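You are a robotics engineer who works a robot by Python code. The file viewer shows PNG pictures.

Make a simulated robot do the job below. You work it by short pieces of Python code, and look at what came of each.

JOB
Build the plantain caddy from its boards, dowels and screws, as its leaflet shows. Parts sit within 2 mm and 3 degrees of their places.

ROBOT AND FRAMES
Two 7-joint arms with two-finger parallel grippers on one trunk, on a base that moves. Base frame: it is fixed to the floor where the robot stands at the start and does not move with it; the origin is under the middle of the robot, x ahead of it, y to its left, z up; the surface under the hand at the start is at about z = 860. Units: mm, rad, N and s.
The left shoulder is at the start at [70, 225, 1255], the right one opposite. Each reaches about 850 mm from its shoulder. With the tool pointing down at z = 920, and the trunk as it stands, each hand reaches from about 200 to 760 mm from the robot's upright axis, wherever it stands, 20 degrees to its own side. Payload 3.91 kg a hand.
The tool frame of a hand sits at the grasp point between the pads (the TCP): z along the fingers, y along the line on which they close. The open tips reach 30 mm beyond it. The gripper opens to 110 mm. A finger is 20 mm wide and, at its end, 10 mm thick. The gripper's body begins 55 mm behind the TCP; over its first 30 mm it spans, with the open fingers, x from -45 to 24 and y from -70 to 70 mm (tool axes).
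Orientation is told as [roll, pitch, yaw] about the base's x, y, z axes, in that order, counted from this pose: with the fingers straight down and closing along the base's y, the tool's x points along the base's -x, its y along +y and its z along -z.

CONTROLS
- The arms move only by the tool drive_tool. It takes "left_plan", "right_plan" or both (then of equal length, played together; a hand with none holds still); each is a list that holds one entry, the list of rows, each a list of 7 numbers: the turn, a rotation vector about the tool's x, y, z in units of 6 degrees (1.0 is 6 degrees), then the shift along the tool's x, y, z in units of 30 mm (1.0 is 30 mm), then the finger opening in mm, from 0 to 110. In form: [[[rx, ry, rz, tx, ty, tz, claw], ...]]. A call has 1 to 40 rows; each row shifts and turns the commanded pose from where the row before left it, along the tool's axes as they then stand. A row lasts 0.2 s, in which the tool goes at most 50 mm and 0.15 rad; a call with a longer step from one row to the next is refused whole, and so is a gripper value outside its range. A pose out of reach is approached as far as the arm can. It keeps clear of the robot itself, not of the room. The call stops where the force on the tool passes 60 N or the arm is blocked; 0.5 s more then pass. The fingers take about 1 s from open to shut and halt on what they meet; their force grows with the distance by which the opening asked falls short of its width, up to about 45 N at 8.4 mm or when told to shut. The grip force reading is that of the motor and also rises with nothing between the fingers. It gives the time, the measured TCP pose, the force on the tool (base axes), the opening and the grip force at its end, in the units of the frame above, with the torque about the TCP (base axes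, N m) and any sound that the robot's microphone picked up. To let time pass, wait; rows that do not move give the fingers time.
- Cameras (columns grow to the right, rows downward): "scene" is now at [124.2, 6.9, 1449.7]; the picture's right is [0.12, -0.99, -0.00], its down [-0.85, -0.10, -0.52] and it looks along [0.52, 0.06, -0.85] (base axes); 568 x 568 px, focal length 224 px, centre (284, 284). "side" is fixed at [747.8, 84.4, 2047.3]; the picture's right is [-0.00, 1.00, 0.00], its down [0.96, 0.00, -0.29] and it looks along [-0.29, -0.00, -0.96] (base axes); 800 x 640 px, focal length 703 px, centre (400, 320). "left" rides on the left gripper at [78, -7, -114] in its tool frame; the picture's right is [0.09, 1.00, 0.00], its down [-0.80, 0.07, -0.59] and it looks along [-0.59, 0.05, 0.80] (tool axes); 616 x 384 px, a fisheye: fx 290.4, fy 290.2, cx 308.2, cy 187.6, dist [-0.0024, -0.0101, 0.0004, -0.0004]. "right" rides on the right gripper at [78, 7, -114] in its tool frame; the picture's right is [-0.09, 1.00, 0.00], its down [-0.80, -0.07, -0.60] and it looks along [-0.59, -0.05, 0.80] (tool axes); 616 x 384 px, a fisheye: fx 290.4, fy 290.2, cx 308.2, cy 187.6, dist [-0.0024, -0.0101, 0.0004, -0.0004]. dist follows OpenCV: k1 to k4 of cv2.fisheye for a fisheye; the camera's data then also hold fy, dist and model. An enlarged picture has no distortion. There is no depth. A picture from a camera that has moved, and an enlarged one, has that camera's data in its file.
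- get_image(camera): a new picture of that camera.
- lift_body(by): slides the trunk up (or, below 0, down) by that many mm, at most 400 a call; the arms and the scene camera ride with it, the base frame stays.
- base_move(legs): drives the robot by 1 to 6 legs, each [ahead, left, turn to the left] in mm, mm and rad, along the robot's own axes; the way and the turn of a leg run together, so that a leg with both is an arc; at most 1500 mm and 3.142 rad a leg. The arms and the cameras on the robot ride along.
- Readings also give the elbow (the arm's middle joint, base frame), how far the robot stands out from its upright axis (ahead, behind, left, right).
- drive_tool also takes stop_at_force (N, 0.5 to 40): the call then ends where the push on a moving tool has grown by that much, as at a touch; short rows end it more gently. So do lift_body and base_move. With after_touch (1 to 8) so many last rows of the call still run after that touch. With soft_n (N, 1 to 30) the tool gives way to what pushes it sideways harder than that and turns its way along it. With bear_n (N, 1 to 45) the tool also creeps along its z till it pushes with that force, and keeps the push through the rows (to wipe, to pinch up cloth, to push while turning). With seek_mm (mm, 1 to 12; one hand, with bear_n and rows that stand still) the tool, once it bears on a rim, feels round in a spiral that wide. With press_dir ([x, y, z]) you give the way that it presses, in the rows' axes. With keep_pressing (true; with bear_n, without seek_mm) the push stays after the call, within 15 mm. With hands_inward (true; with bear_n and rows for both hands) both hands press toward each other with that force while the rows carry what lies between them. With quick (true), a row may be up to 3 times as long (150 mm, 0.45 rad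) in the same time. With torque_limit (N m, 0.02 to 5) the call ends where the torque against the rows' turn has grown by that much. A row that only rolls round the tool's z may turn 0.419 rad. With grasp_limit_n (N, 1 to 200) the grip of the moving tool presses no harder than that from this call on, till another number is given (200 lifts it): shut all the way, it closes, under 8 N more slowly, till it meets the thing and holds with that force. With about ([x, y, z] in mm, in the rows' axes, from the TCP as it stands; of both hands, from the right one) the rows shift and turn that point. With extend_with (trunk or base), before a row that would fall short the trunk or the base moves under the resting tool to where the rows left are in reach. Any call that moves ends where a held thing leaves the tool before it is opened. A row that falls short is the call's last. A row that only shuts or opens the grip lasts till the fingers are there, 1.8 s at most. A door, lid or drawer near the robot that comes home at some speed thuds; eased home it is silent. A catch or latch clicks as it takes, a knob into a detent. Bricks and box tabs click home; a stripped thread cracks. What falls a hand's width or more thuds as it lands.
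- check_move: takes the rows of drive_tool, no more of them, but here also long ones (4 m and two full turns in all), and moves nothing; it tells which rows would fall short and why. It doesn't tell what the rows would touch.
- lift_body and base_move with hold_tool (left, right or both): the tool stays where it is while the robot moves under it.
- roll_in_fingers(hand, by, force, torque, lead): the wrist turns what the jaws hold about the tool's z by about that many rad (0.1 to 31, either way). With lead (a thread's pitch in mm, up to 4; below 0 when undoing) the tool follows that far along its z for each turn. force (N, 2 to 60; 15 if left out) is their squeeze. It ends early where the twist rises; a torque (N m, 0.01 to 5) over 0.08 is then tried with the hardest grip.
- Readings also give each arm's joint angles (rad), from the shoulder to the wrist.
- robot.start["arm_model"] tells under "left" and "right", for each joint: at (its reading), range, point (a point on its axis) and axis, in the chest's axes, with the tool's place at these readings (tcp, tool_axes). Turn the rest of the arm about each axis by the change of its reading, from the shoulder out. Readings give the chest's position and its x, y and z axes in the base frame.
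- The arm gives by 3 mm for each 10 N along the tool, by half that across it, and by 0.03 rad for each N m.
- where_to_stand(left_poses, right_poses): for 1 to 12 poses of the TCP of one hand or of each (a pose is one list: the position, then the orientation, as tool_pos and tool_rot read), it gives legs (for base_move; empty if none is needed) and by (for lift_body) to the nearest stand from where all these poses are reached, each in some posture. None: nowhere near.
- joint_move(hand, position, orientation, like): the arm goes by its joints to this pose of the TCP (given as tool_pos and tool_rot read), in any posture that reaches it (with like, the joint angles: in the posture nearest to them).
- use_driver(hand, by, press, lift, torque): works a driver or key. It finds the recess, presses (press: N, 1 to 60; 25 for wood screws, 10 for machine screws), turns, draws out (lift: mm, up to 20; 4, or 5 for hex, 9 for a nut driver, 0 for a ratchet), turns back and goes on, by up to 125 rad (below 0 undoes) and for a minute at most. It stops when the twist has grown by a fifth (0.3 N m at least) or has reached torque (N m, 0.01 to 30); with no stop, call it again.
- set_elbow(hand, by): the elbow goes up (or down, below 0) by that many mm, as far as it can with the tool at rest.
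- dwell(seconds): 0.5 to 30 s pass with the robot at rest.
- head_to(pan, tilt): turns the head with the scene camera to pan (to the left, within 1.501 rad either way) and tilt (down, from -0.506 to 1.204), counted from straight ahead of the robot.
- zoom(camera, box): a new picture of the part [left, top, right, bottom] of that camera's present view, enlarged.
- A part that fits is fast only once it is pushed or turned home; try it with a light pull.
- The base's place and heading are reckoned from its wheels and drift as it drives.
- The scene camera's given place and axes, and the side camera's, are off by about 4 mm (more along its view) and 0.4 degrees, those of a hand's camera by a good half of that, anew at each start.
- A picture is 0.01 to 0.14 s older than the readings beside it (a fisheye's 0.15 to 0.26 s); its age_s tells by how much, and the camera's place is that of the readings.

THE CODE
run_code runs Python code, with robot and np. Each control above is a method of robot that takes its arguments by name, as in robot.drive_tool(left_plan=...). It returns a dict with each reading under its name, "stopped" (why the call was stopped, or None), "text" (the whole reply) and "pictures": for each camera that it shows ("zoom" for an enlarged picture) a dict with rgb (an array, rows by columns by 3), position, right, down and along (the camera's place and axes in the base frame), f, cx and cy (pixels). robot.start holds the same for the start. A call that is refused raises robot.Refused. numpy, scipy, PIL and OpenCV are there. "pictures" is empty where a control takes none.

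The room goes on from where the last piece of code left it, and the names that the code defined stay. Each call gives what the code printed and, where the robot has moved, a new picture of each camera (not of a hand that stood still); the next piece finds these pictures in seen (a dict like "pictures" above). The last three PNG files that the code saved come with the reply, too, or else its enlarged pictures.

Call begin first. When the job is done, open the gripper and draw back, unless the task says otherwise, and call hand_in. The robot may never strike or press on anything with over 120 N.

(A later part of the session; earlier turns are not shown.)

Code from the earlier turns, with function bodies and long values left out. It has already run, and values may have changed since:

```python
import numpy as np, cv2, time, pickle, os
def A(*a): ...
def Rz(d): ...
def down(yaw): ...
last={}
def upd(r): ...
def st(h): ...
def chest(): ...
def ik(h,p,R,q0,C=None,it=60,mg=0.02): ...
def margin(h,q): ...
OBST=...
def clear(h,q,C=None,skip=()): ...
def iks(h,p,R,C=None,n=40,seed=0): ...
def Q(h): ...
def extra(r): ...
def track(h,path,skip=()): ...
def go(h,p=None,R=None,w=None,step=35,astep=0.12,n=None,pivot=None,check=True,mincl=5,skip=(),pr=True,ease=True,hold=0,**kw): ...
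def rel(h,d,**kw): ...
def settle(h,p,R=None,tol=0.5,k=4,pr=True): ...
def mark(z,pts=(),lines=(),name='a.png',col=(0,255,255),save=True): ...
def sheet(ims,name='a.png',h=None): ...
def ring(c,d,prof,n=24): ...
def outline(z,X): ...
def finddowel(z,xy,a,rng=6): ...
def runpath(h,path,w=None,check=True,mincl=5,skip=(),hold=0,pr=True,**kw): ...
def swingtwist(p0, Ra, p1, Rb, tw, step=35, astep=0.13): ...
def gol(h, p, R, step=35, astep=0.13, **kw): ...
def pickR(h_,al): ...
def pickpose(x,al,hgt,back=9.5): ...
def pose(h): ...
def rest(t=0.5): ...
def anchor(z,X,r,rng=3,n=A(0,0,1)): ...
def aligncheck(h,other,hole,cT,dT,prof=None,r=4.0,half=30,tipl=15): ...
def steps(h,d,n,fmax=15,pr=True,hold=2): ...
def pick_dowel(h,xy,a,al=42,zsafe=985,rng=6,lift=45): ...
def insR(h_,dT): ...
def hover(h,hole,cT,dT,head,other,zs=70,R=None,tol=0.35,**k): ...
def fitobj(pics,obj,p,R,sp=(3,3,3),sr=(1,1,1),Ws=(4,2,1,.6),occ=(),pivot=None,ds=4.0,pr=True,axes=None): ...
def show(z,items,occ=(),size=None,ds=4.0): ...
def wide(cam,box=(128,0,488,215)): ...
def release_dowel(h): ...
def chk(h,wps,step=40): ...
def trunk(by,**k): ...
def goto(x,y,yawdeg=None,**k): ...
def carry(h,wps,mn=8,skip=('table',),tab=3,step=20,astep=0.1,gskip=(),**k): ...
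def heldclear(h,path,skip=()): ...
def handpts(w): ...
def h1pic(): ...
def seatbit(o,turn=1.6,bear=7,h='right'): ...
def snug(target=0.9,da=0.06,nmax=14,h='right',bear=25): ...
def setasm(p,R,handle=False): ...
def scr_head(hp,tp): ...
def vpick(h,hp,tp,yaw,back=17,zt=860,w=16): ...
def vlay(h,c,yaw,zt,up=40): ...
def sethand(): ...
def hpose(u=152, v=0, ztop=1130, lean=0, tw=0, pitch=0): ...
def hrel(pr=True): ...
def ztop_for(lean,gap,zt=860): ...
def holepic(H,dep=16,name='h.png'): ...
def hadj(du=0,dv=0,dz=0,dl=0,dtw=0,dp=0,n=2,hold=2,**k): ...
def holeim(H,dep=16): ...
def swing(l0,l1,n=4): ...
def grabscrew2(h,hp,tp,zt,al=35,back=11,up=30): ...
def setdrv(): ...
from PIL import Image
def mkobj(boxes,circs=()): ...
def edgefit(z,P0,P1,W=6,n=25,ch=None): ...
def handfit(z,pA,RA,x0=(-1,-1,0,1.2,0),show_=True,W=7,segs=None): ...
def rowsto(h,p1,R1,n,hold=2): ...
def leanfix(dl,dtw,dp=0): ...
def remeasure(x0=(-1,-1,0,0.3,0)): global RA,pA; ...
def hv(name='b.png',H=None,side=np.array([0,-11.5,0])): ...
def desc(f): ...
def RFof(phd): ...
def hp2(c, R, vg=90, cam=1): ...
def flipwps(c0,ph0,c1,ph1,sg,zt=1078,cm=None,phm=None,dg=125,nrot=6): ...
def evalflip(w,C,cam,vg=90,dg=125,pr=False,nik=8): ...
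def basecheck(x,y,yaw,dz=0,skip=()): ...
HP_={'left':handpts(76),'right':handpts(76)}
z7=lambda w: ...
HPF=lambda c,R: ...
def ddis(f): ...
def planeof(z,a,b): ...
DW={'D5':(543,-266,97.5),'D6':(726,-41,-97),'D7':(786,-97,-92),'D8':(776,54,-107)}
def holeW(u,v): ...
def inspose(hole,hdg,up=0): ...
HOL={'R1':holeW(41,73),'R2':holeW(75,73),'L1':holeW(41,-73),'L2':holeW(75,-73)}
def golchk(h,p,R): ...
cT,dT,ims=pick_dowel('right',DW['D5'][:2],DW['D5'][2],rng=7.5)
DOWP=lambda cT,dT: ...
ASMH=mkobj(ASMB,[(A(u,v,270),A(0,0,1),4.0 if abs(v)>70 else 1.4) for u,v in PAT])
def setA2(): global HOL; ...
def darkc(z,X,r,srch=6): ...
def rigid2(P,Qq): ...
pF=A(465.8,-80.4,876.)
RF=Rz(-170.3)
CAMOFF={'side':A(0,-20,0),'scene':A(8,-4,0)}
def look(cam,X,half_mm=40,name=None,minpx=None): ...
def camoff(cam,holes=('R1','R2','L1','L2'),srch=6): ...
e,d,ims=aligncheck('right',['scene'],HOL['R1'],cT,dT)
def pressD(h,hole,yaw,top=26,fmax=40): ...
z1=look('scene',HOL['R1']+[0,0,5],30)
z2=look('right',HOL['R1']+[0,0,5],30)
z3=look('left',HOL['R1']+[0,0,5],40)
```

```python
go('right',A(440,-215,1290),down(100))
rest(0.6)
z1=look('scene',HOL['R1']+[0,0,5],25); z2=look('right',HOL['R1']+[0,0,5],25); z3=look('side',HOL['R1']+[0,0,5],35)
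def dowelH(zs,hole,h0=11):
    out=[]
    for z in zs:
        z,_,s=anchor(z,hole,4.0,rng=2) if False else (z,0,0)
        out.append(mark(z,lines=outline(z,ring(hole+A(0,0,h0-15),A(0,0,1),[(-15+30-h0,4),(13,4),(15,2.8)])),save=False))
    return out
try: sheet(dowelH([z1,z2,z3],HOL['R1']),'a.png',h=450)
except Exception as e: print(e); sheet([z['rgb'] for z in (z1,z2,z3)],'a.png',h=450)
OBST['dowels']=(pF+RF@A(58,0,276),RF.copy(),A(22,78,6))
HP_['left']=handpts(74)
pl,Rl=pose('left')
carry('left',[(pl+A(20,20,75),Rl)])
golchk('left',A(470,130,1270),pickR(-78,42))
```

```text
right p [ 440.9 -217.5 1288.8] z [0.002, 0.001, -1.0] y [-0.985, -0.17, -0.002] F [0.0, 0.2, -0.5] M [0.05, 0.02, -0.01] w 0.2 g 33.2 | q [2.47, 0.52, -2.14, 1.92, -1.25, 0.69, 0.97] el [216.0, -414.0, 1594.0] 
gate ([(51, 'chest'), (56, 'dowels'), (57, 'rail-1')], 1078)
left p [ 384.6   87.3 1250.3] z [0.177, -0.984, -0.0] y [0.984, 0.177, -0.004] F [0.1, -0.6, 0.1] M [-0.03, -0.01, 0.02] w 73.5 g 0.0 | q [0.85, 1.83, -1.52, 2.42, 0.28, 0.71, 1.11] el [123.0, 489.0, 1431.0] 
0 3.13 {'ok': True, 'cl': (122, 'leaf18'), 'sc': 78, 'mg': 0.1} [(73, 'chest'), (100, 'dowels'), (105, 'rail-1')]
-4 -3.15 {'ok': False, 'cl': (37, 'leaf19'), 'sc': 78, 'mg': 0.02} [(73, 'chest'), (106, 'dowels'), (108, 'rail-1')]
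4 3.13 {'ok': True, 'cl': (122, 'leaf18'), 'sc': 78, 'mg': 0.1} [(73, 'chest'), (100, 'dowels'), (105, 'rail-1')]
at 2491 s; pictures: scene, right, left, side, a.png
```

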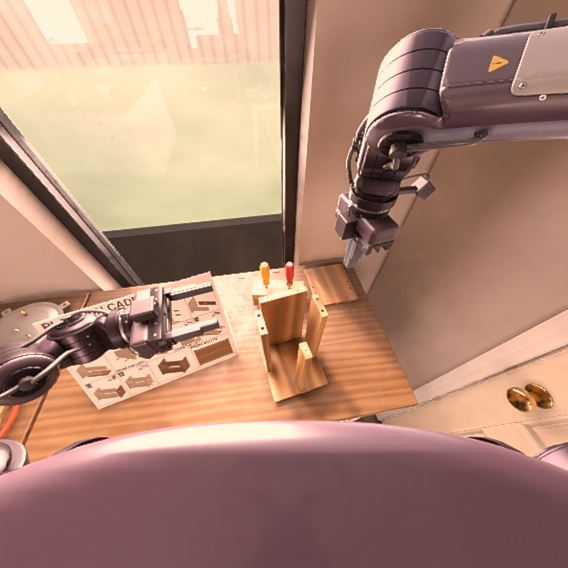

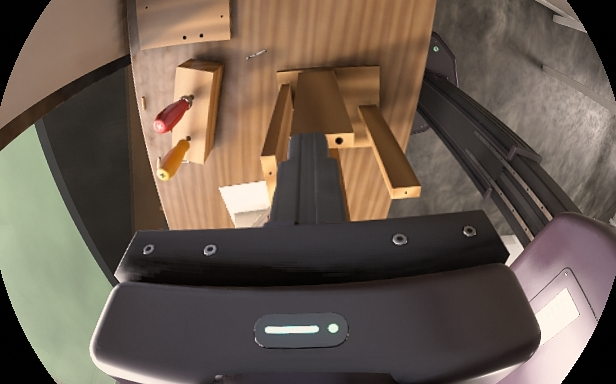

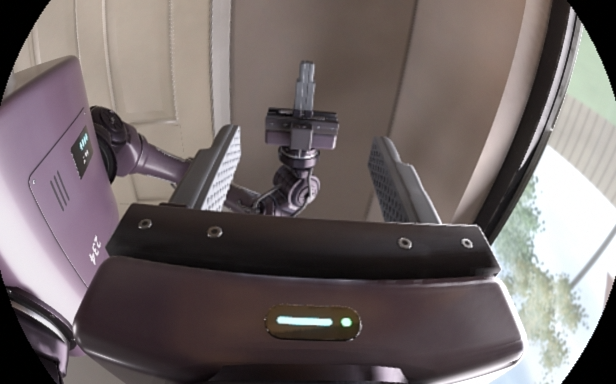

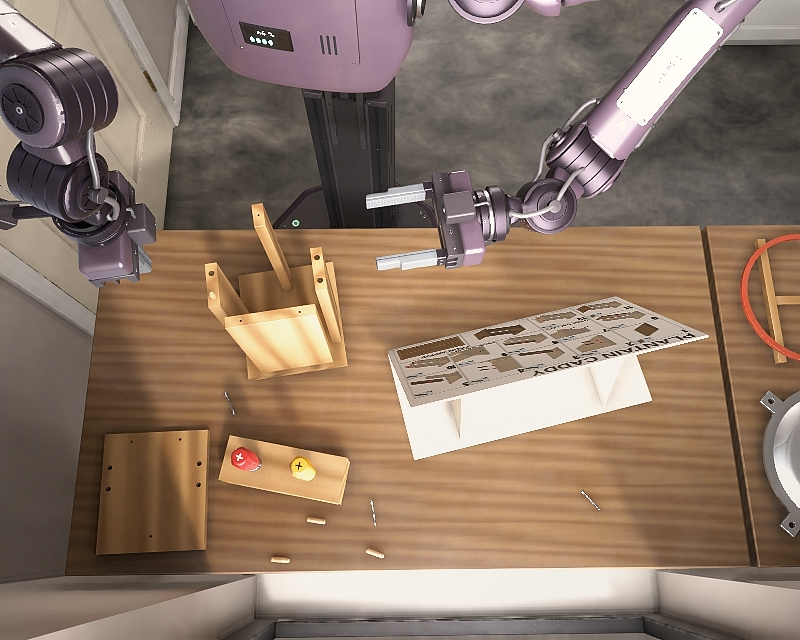

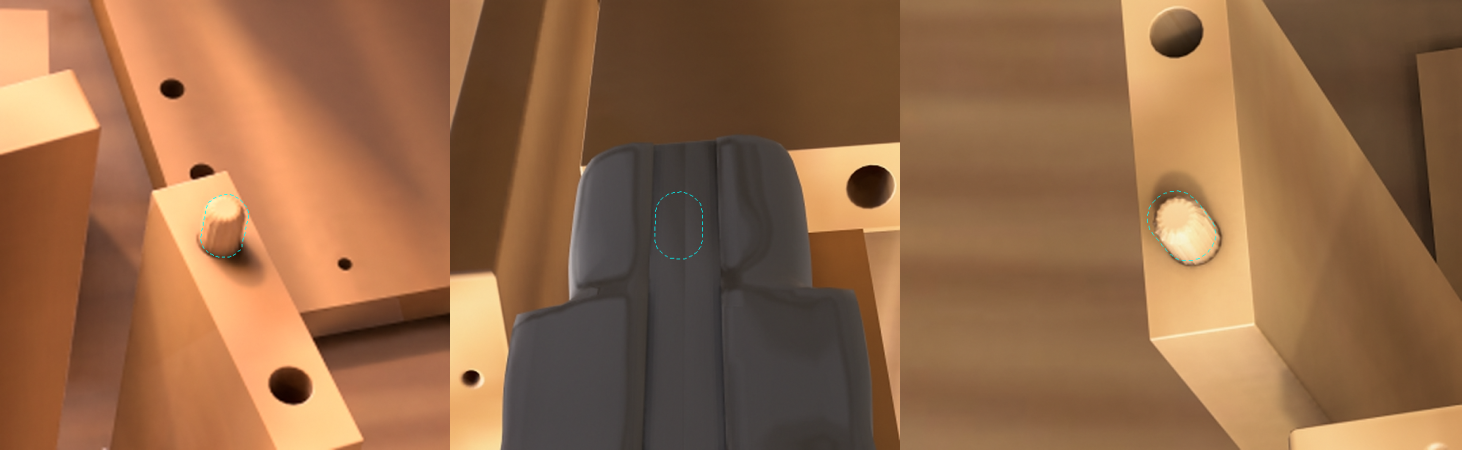

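```python
def pathq(h,path,C=None):
    q=Q(h); out=[]
    for p,R in path:
        q,ok=ik(h,p,R,q,C,it=25); out.append((q,ok))
    return out
p0,Ra=pose('left')
for tw in (4,-4):
    path,t=swingtwist(p0,Ra,A(470,130,1270),pickR(-78,42),tw,20,0.12)
    o=pathq('left',path); print(tw,t)
    for q,ok in o[::5]+o[-1:]: print('   ',np.round(q,2),ok)
print([np.round(q,2).tolist() for q in iks('left',A(470,130,1270),pickR(-78,42),n=14)])
print([np.round(q,2).tolist() for q in iks('left',A(560,130,1230),pickR(-78,42),n=14)])
```

```text
4 3.1312989861196905
    [ 0.85  1.83 -1.51  2.41  0.26  0.7   1.08] True
    [ 0.87  1.87 -1.36  2.41  0.09  0.65  0.6 ] True
    [ 0.88  1.87 -1.19  2.4  -0.11  0.62  0.11] True
    [ 0.87  1.84 -1.    2.37 -0.33  0.59 -0.41] True
    [ 0.84  1.75 -0.8   2.32 -0.61  0.57 -0.95] True
    [ 0.86  1.56 -0.62  2.24 -0.98  0.51 -1.55] True
    [ 0.94  1.43 -0.59  2.18 -1.22  0.45 -1.89] True
-4 -3.1518863210598957
    [ 0.86  1.83 -1.51  2.41  0.26  0.7   1.17] True
    [ 0.93  1.86 -1.41  2.41  0.06  0.66  1.76] True
    [ 1.01  1.86 -1.29  2.4  -0.16  0.62  2.38] True
    [ 1.07  1.81 -1.17  2.37 -0.4   0.59  2.97] True
    [ 2.95  2.25 -2.55  2.21 -1.45  0.41  2.98] False
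    [ 2.95  2.4  -2.55  2.02 -1.45  0.27  2.98] False
    [ 2.95  2.55 -2.55  1.98 -1.45  0.    2.98] False
[[2.69, -0.1, 2.47, 2.18, 1.26, 0.43, -1.12], [-1.13, 1.65, 1.41, 2.2, -1.07, 0.5, -1.86], [-0.07, 1.8, 0.23, 2.22, -0.81, 0.56, -1.78], [1.83, 1.49, -1.54, 2.2, -1.09, 0.49, -1.86], [0.02, 2.29, -0.15, 2.25, -0.15, 0.65, -1.56]]
[[2.41, -0.02, 2.54, 1.81, 1.27, 0.34, -0.98], [-0.46, 2.53, -0.08, 1.92, 0.29, 0.64, -1.41], [-1.13, 1.89, 1.18, 1.86, -0.89, 0.51, -1.98], [0.92, 1.07, -0.56, 1.77, -1.45, 0.23, -2.19], [1.73, 1.26, -1.63, 1.85, -1.01, 0.47, -2.03], [-0.54, 2.13, 0.35, 1.91, -0.38, 0.63, -1.74], [-0.47, 2.27, 0.16, 1.92, -0.14, 0.65, -1.62]]
at 2491 s; pictures: none, as the robot has not moved
```

```python
path,t=swingtwist(p0,Ra,A(470,130,1270),pickR(-78,42),4,20,0.12)
runpath('left',path,w=30); HP_['left']=handpts(30)
bc=basecheck(130,0,-27,1410-chest()[0][2]); print(bc)
assert min(bc[h][k][0] for h in bc for k in (0,1))>50
trunk(1412-chest()[0][2])
goto(130,0,-27)
st('left'); st('right')
for k in ('D7','D6','D8'):
    pp,Rp=pickpose(A(*DW[k]),42,25,9)
    print(k,pp); chk('left',[(A(pp[0]-10,pp[1]+30,1150),Rp),(A(pp[0],pp[1],985),Rp),(pp,Rp)])
```

```text
left p [ 469.6  126.9 1269.1] z [0.137, -0.656, -0.743] y [-0.979, -0.205, 0.0] F [0.2, -0.2, -0.5] M [0.02, -0.02, -0.01] w 29.7 g 0.0 | q [0.93, 1.46, -0.6, 2.2, -1.18, 0.46, -1.89] el [212.0, 475.0, 1381.0] 
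{'left': ((160, 'leaf19'), (168, 'leaf19')), 'right': ((161, 'wallR5'), (161, 'wallR5'))}
chest [26.8, -23.5, 1411.1] None
base [127.0, 2.3, -0.453] chest [134.6, -0.3, 1409.3] None
left p [ 599.1    6.  1287.6] z [-0.071, -0.666, -0.742] y [-0.994, 0.105, 0.001] F [0.0, -0.9, 0.8] M [-0.01, 0.02, 0.03] w 29.7 g 0.1 | q [0.91, 1.46, -0.56, 2.21, -1.19, 0.46, -1.88] el [463.0, 416.0, 1396.0] 
right p [ 465.4 -310.9 1308.1] z [-0.005, -0.001, -1.0] y [-0.99, 0.144, 0.005] F [0.3, 0.7, -0.1] M [0.03, -0.01, 0.02] w 0.2 g 33.6 | q [2.48, 0.52, -2.15, 1.93, -1.24, 0.69, 0.98] el [185.0, -429.0, 1616.0] 
D7 [786.76 -75.37 913.99]
13 every row is in reach {'ok': True, 'cl': (33, 'drivers15'), 'sc': 156, 'mg': 0.14}
D6 [728.64 -19.52 913.99]
12 every row is in reach {'ok': True, 'cl': (28, 'leaf7'), 'sc': 182, 'mg': 0.17}
D8 [782.33  74.7  913.99]
14 every row is in reach {'ok': True, 'cl': (31, 'pane16'), 'sc': 185, 'mg': 0.02}
at 2501 s; pictures: scene, right, left, side
```

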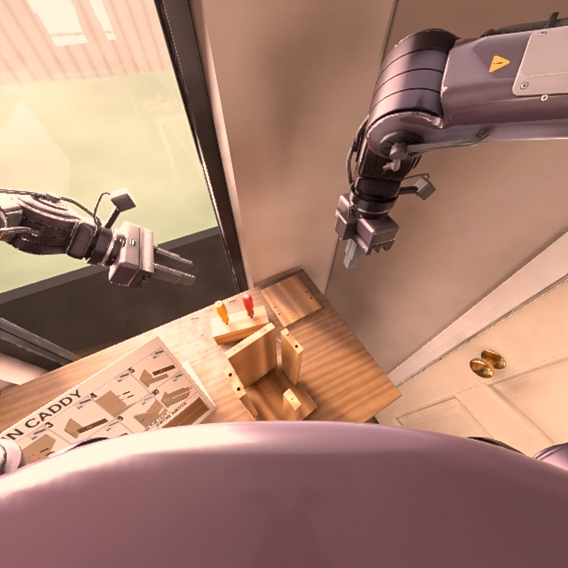

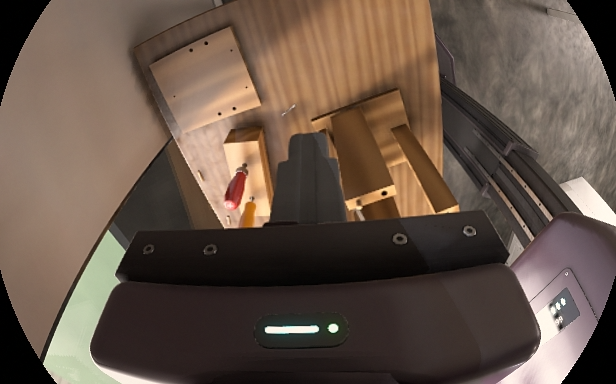

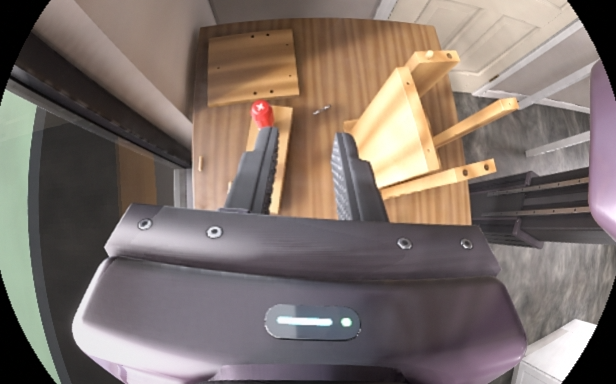

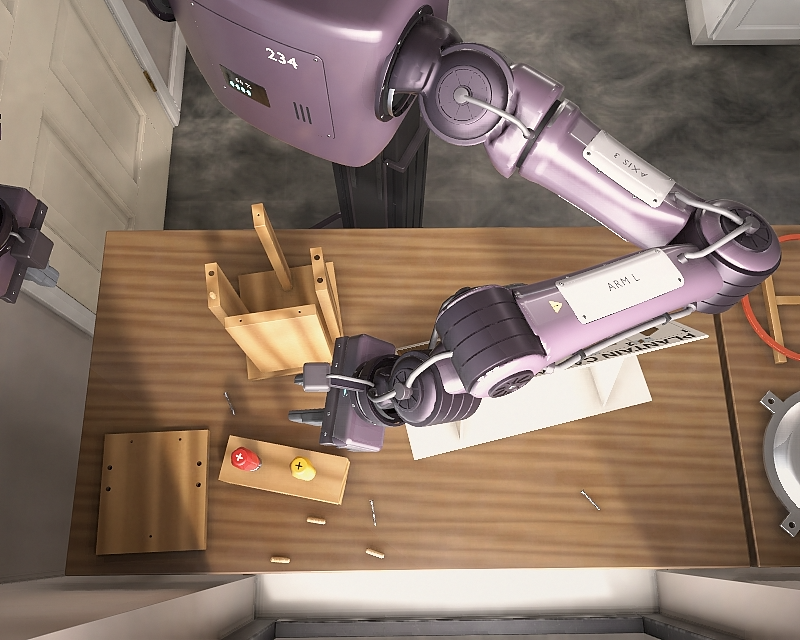

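```python
pp,Rp=pickpose(A(*DW['D8']),42,25,9)
carry('left',[(A(760,60,1200),Rp)])
print(clear('left',Q('left')))
carry('left',[(A(775,70,1040),Rp)])
print(clear('left',Q('left')))
rest(0.7)
zl=wide('left',(128,0,488,215))
for k in DW:
    if k=='D5': continue
    z=look('left',A(DW[k][0],DW[k][1],864),40)
    if z is None: print(k,'not seen'); continue
    x,s,im=finddowel(z,DW[k][:2],DW[k][2],rng=9); print(k,x,s)
    if s>0.7: DW[k]=tuple(x)
RACK=mkobj([((0,0,0),(35,95.5,33))])
Image.fromarray(show(zl,[(RACK,OBST['rack'][0]+[0,0,1],OBST['rack'][1])])).save('a.png')
```

```text
gate ([(45, 'pane'), (129, 'leaf'), (150, 'drivers')], 1171)
left p [ 758.1   60.7 1202.3] z [-0.191, -0.644, -0.74] y [-0.958, 0.288, -0.003] F [0.0, 0.7, -0.4] M [0.0, 0.03, 0.02] w 29.7 g 0.0 | q [1.39, 1.14, -1.28, 1.3, -1.42, 0.58, -2.76] el [535.0, 344.0, 1390.0] 
(58, 'pane16')
gate ([(30, 'pane'), (100, 'drivers'), (114, 'rack')], 1011)
left p [ 777.7   70.3 1039.6] z [-0.195, -0.639, -0.744] y [-0.955, 0.297, -0.005] F [-0.3, 0.8, -0.5] M [-0.01, -0.01, -0.01] w 29.7 g 0.1 | q [1.3, 0.99, -1.67, 1.03, -1.01, 0.74, -2.85] el [552.0, 307.0, 1355.0] 
(38, 'pane16')
D6 [725.01 -30.18 -97.17] 0.9915198683738708
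D7 [786.76 -84.47 -91.92] 0.9913655519485474
D8 [ 772.3    64.03 -107.05] 0.6575514078140259
at 2508 s; pictures: scene, left, side, a.png
```

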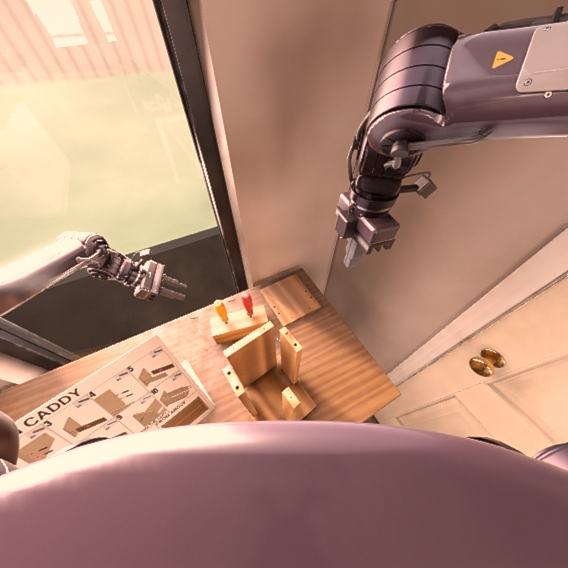

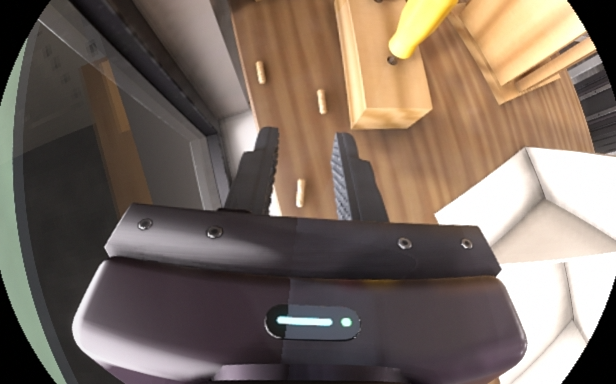

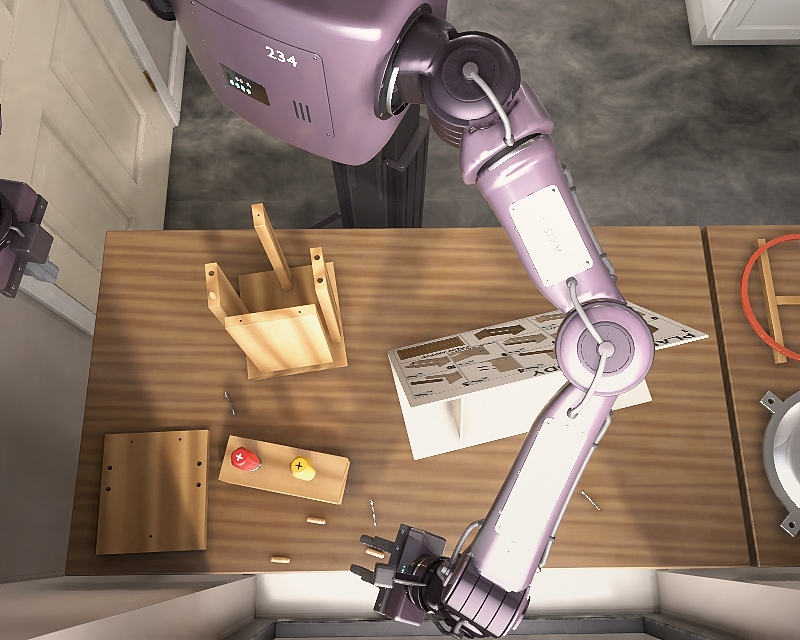

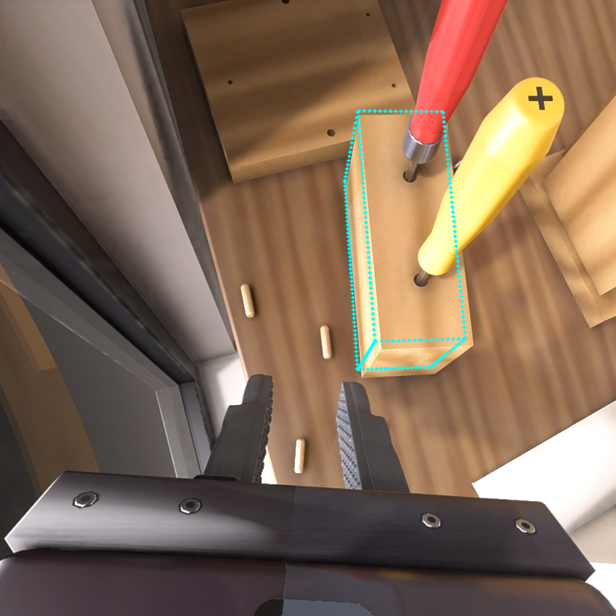

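```python
def shiftworld(dth,about,t):
    global pF,RF
    Rr=Rz(dth); about=A(about[0],about[1],0); t=A(t[0],t[1],0)
    f=lambda p: about+Rr@(np.array(p,float)-about)+t
    for k,(c,R,hs) in list(OBST.items()): OBST[k]=(f(c),Rr@R,hs)
    pF=f(pF); RF=Rr@RF; setA2()
    return f
shiftworld(1.0,(127,2),(-1.5,0))
res=fitobj([zl],RACK,OBST['rack'][0]+[0,0,1],OBST['rack'][1],sp=(4,4,0.5),sr=(0.05,0.05,1.5),Ws=(4,3,2,1),ds=3.0); print(res[0],OBST['rack'][0])
DW['D8']=(773.5,65,-106.5)
def pickD(h,k,**kw):
    cT,dT,ims=pick_dowel(h,DW[k][:2],DW[k][2],**kw)
    sheet(ims,'a.png'); print(clear(h,Q(h),skip=('table',)))
    HP_[h]=np.vstack([handpts(8),DOWP(cT,dT)])
    return cT,dT
cT,dT=pickD('left','D8')
```

```text
fit n [304] in 0.60 d [-0.29 -1.43  4.06] rot [ 0.05 -0.1   0.07] sd [0.07 0.08 0.12] [0.04 0.04 0.03]
[649.18 -79.29 897.06] [649.47 -77.87 892.  ]
Traceback (most recent call last):
  File "code379", line 16, in <module>
    cT,dT=pickD('left','D8')
          ~~~~~^^^^^^^^^^^^^
  File "code379", line 12, in pickD
    cT,dT,ims=pick_dowel(h,DW[k][:2],DW[k][2],**kw)
              ~~~~~~~~~~^^^^^^^^^^^^^^^^^^^^^^^^^^^
RuntimeError: clearance {'ok': True, 'cl': (-1, 'pane18'), 'sc': 202, 'mg': 0.02}
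at 2508 s; pictures: none, as the robot has not moved
```

```python
r=robot.set_elbow(hand='left',by=45); upd(r); extra(r); st('left'); print(clear('left',Q('left')))
```

```text
left p [ 777.5   70.1 1039.7] z [-0.194, -0.639, -0.744] y [-0.955, 0.297, -0.007] F [0.6, 0.1, 0.2] M [-0.02, -0.02, -0.03] w 29.7 g 0.1 | q [1.54, 0.98, -2.16, 1.13, -0.59, 0.88, -2.54] el [556.0, 306.0, 1397.0] 
(35, 'pane16')
at 2509 s; pictures: scene, side
```

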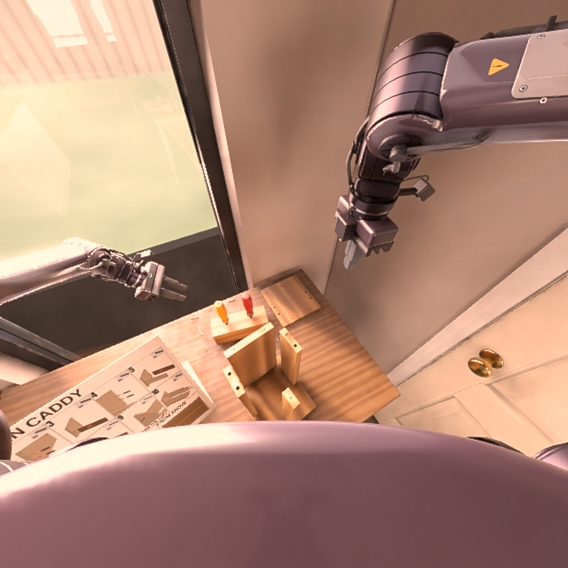

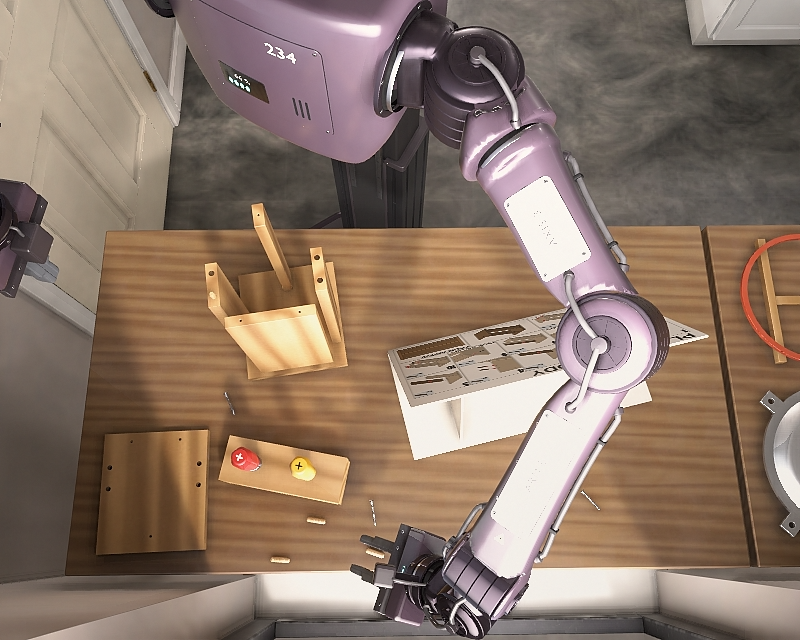

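```python
gol0=gol
def plain(h,p,R,**kw): return carry(h,[(np.array(p,float),R)],mn=6,**{k:v for k,v in kw.items() if k in('w',)})
def pickD(h,k,**kw):
    global gol
    gol=plain
    try: cT,dT,ims=pick_dowel(h,DW[k][:2],DW[k][2],**kw)
    finally: gol=gol0
    sheet(ims,'a.png'); print(clear(h,Q(h),skip=('table',)))
    HP_[h]=np.vstack([handpts(8),DOWP(cT,dT)])
    return cT,dT
cT,dT=pickD('left','D8')
```

```text
gate ([(22, 'pane'), (82, 'rack'), (100, 'drivers')], 956)
left p [779.9  85.1 983.4] z [-0.199, -0.641, -0.742] y [-0.958, 0.285, 0.01] F [0.4, 0.2, 1.3] M [0.01, -0.03, 0.01] w 29.7 g 0.1 | q [1.37, 0.92, -2.13, 0.97, -0.48, 0.93, -2.53] el [560.0, 291.0, 1364.0] 
dowel [ 772.93   66.36 -107.47] 0.98
  >> stopped in row 10 (left hand): the force on the tool changed by as much as was asked; the commanded pose now lies on the row's line, as far along as the tool got
in hand [-1.52  1.58 34.07] [ 0.74 -0.    0.67] 0.54
left p [779.6  87.8 935.3] z [-0.203, -0.637, -0.744] y [-0.953, 0.302, 0.002] F [-0.7, -0.2, 0.0] M [0.0, -0.03, -0.01] w 6.3 g 44.8 | q [1.22, 0.81, -2.11, 0.78, -0.39, 1.0, -2.54] el [563.0, 266.0, 1327.0] 
(32, 'pane16')
at 2521 s; pictures: scene, left, side, a.png
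```

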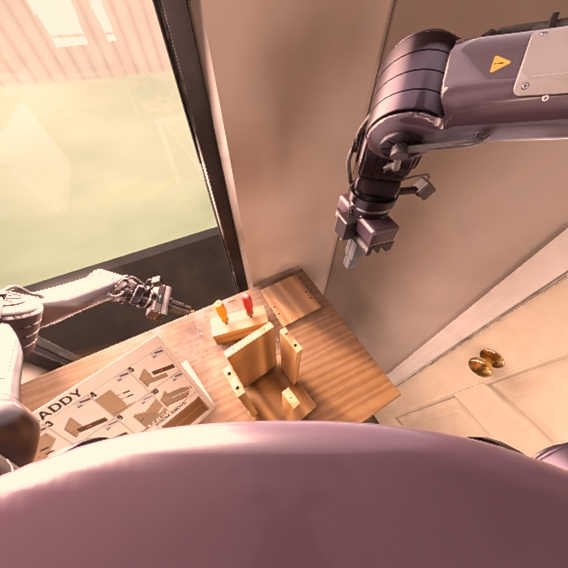

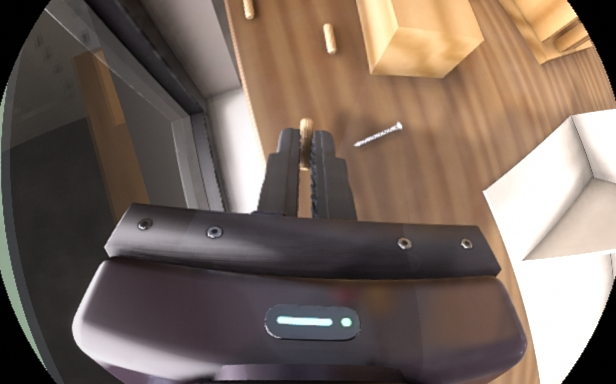

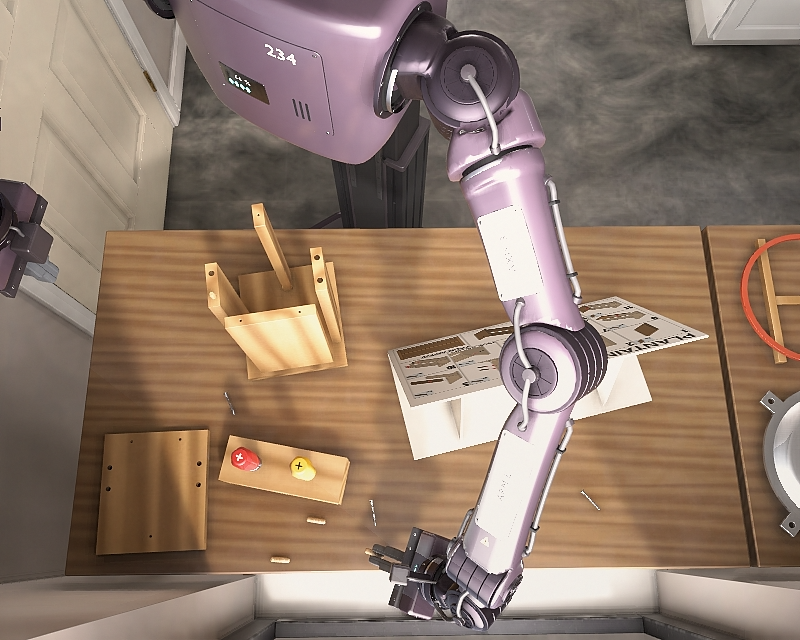

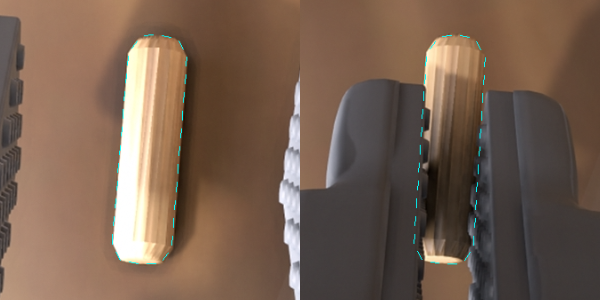

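```python
def rollto(h,p,R,mn=25,w=None):
    p0,Ra=pose(h); c=[]
    for tw in (4,-4):
        path,t=swingtwist(p0,Ra,np.array(p,float),R,tw,20,0.12)
        o=pathq(h,path); ok=all(k for q,k in o); m7=min(margin(h,q)[6] for q,k in o[1:])
        hc=heldclear(h,path)[0]; tr=track(h,path)
        c.append((ok and hc[0]>=mn and tr['cl'][0]>=mn,min(m7,0.15),-abs(t),tw,hc,tr,path))
    c.sort(key=lambda x:x[:3],reverse=True); print([x[:6] for x in c])
    assert c[0][0]
    return runpath(h,c[0][6],w=w)
p,R=pose('left')
carry('left',[(A(765,70,1120),R),(A(700,40,1240),R)])
print(clear('left',Q('left')))
Ri=insR(-120,dT); tipT=cT+15*dT
rollto('left',A(560,0,1300),Ri)
pv=HOL['R2']+A(25,45,75)-Ri@tipT
chk('left',[(pv,Ri),(HOL['R2']-Ri@tipT,Ri)])
carry('left',[(pv,Ri)])
rest(0.7)
zl=wide('left',(128,0,488,215))
Image.fromarray(show(zl,[(ASMH,pF,RF)])).save('a.png')
```

```text
gate ([(21, 'pane'), (71, 'rack'), (94, 'drivers')], 912)
left p [ 699.5   39.7 1241.1] z [-0.203, -0.637, -0.744] y [-0.953, 0.302, 0.002] F [0.5, -0.5, -0.4] M [-0.01, 0.01, 0.03] w 6.3 g 44.9 | q [2.07, 1.28, -2.05, 1.7, -1.08, 0.74, -2.39] el [499.0, 381.0, 1452.0] 
(114, 'pane16')
[(True, 0.15, np.float64(-2.9861532315390193), -4, (104, 'pane'), {'ok': True, 'cl': (112, 'pane16'), 'sc': 155, 'mg': 0.34}), (False, np.float64(0.020000000000000018), np.float64(-3.297032075640567), 4, (103, 'pane'), {'ok': False, 'cl': (69, 'dowels15'), 'sc': -86, 'mg': 0.02})]
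left p [ 562.3    0.3 1299. ] z [-0.375, -0.642, -0.668] y [0.865, -0.502, -0.003] F [-0.4, 0.0, -0.3] M [0.01, -0.03, 0.01] w 6.3 g 44.8 | q [1.9, 1.43, -1.64, 2.13, -1.11, 0.79, 0.93] el [469.0, 409.0, 1430.0] 
7 every row is in reach {'ok': True, 'cl': (34, 'botb18'), 'sc': 56, 'mg': 0.08}
gate ([(59, 'dowels'), (61, 'chest'), (78, 'botb')], 1217)
left p [ 442.9  -93.6 1257.1] z [-0.364, -0.649, -0.668] y [0.87, -0.493, 0.005] F [-0.1, 0.0, 0.1] M [-0.01, 0.03, 0.0] w 6.3 g 45.1 | q [1.85, 1.25, -1.75, 2.45, -0.74, 0.4, 1.36] el [511.0, 371.0, 1437.0]
at 2536 s; pictures: scene, left, side, a.png
```

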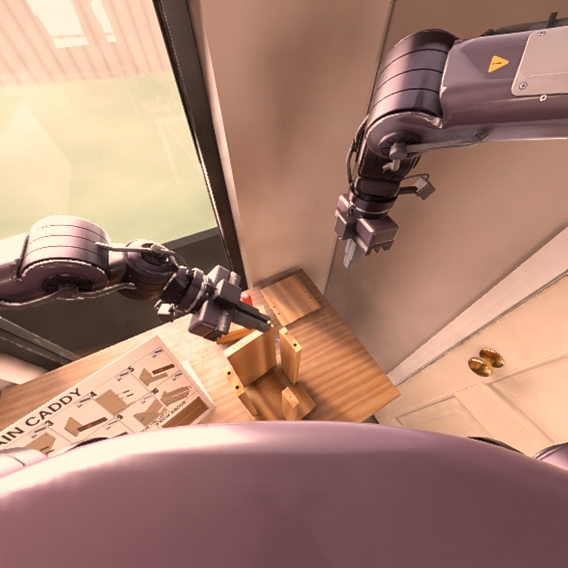

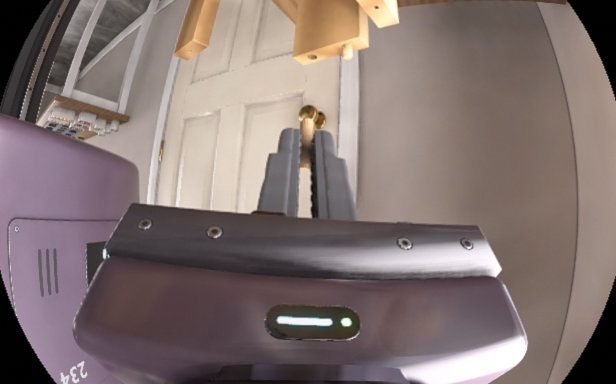

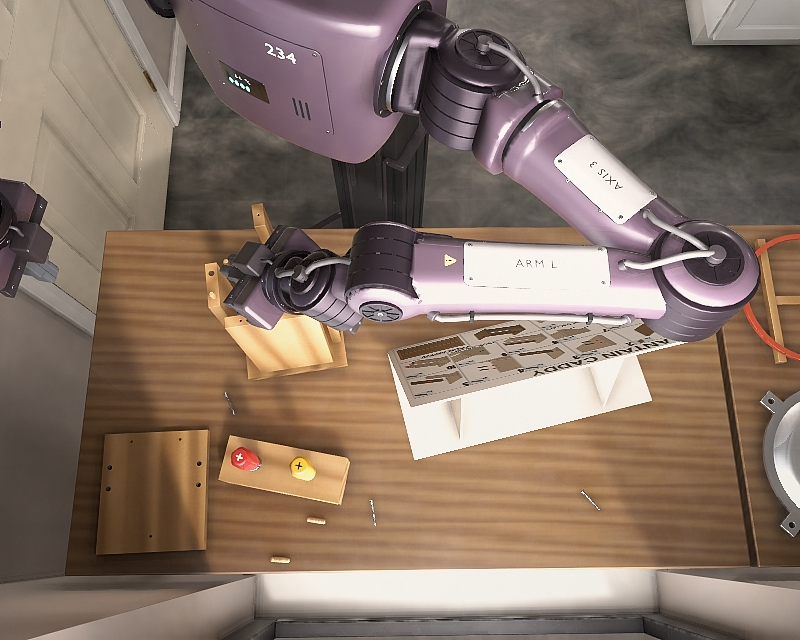

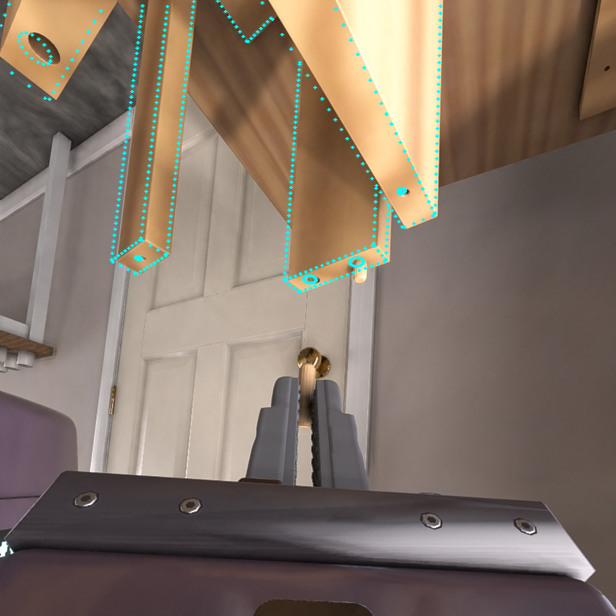

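```python
def refit(z,sp=4):
    global pF,RF
    res=fitobj([z],ASMH,pF,RF,sp=(sp,sp,0.01),sr=(0.002,0.002,1.5),Ws=(4,3,2,1,0.6),ds=3.0)
    pF=A(res[0][0],res[0][1],876); RF=Rz(np.degrees(np.arctan2(res[1][1,0],res[1][0,0]))); setA2(); print(pF,np.degrees(np.arctan2(RF[1,0],RF[0,0])))
refit(zl)
CAMOFF['scene']=Rz(-19)@A(5.6,-5,0); CAMOFF['side']=A(1.7,-11.2-5,0)
camoff('scene',('R2','L1','L2'),srch=7); camoff('side',('R2',),srch=7)
zs=[look(c,HOL['R2'],40) for c in ('scene','side','right')]
sheet([mark(z,pts=[HOL['R2'],HOL['R1']],save=False) for z in zs if z is not None],'a.png',h=450)
```

```text
fit n [568] in 0.42 d [ 1.68 -1.41 -0.  ] rot [-0.    0.   -0.07] sd [0.05 0.06 0.01] [0.   0.   0.03]
[467.37 -75.89 876.  ] -169.37135142909696
scene [ 3.97 -7.33  0.  ] [[0.0, 2.0], [-0.2, -0.2], [0.2, 0.0]]
side [ -0.4  -13.72   0.  ] [[-0.0, 0.0]]
at 2536 s; pictures: a.png
```

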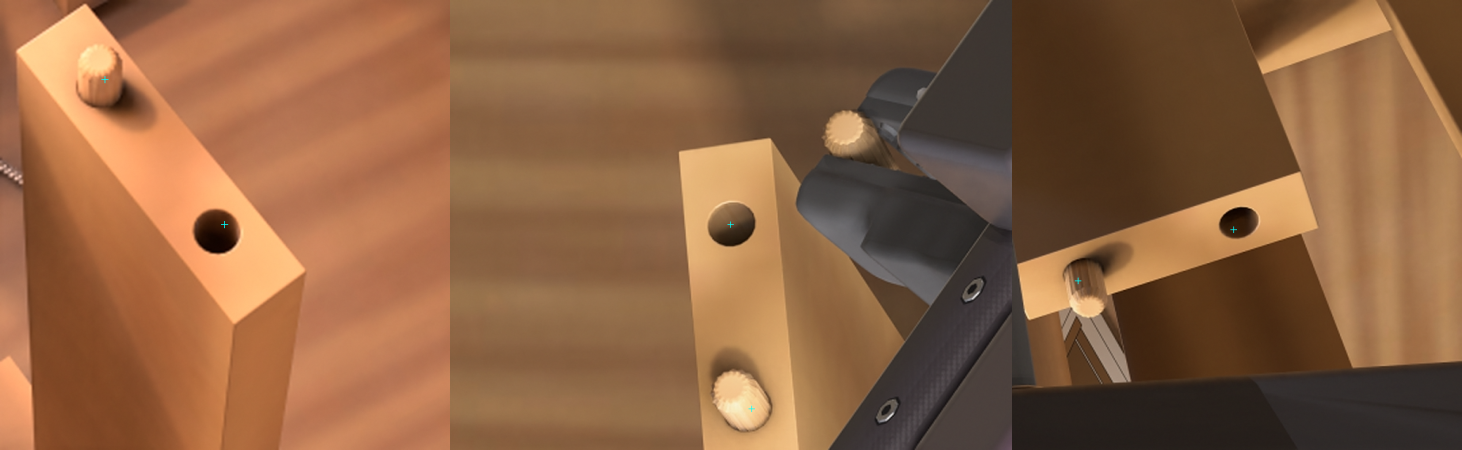

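```python
CAMOFF['scene']=CAMOFF['scene']+A(0,2,0)
def hoverD(h,hole,head,other):
    global gol
    gol=lambda h,p,R,**kw: go(h,p,R,pr=False,skip=('dowels',))
    try: e,d,ims=hover(h,hole,cT,dT,head,other,zs=35)
    finally: gol=gol0
    sheet(ims,'a.png'); return e
e=hoverD('left',HOL['R2'],-120,['scene','right'])
```

```text
tip-hole [-1.73  0.22  7.62] lean deg [-0.58 -0.41] score 0.64
tip-hole [0.29 1.18 4.09] lean deg [-0.32  0.14] score 0.64
tip-hole [-0.22 -0.43  3.67] lean deg [-0.41 -0.04] score 0.63
tip-hole [ 0.31 -0.13  4.15] lean deg [-0.35  0.05] score 0.64
at 2543 s; pictures: scene, left, side, a.png
```

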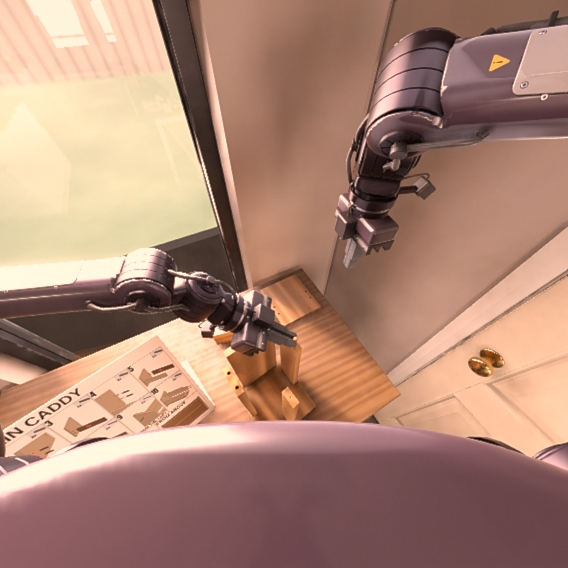

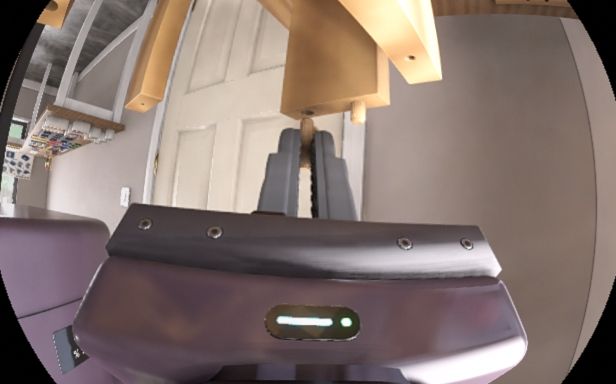

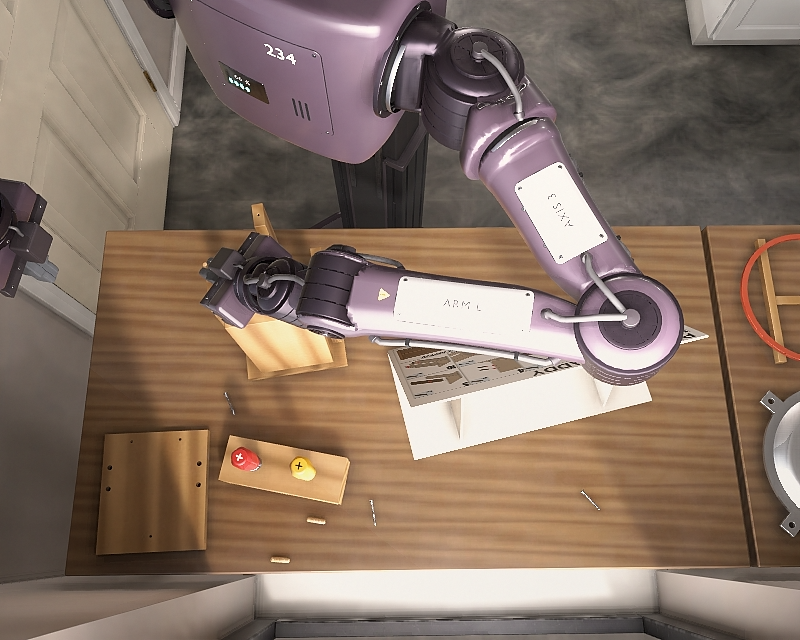

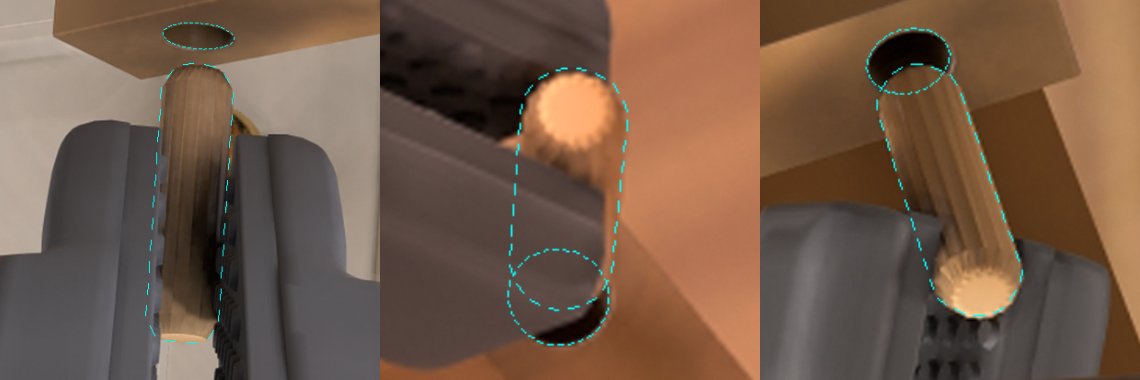

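```python
def insertD(h,hole,e,other,n=10):
    rel(h,A(-e[0],-e[1],-1.5),hold=1,pr=False,check=False)
    steps(h,[0,0,-1.3],n,fmax=11)
    rest(0.5)
    zs=[look(c,hole+[0,0,8],28) for c in [h]+other]
    sheet([z['rgb'] for z in zs if z is not None],'a.png',h=450)
    p,R=pose(h); print('tip depth',(p+R@(cT+15*dT)-hole))
insertD('left',HOL['R2'],e,['scene','right'])
```

```text
0 [ 420.3 -138.4 1184.6] [0.2 0.4 1. ] [0.04, 0.01, -0.02] 6.3
1 [ 420.1 -140.1 1181.8] [-0.1 -0.2 -0.3] [0.0, 0.01, -0.03] 6.3
2 [ 419.5 -139.4 1181.8] [ 0.3  0.4 -0.6] [0.02, 0.01, -0.01] 6.3
3 [ 419.6 -139.7 1179.4] [-0.1 -1.7  0.8] [-0.05, 0.05, -0.02] 6.3
4 [ 420.6 -140.1 1178.8] [-0.2 -1.2  2.2] [-0.08, 0.05, 0.0] 6.3
5 [ 419.6 -139.5 1178.4] [-1.  -1.7  4.6] [-0.05, 0.03, 0.01] 6.3
6 [ 419.1 -139.9 1178. ] [-2.2 -3.4  6.1] [-0.14, 0.05, -0.03] 6.3
7 [ 419.7 -139.6 1177.1] [-1.7 -2.6  7. ] [-0.21, 0.12, 0.02] 6.3
8 [ 418.4 -140.1 1176.8] [-1.3 -0.8 10.4] [-0.23, 0.16, 0.02] 6.3
9 [ 419.3 -139.8 1174.3] [-0.9 -0.4  9.5] [-0.18, 0.1, -0.02] 6.3
tip depth [-0.86 -1.43 -8.6 ]
at 2551 s; pictures: scene, left, side, a.png
```

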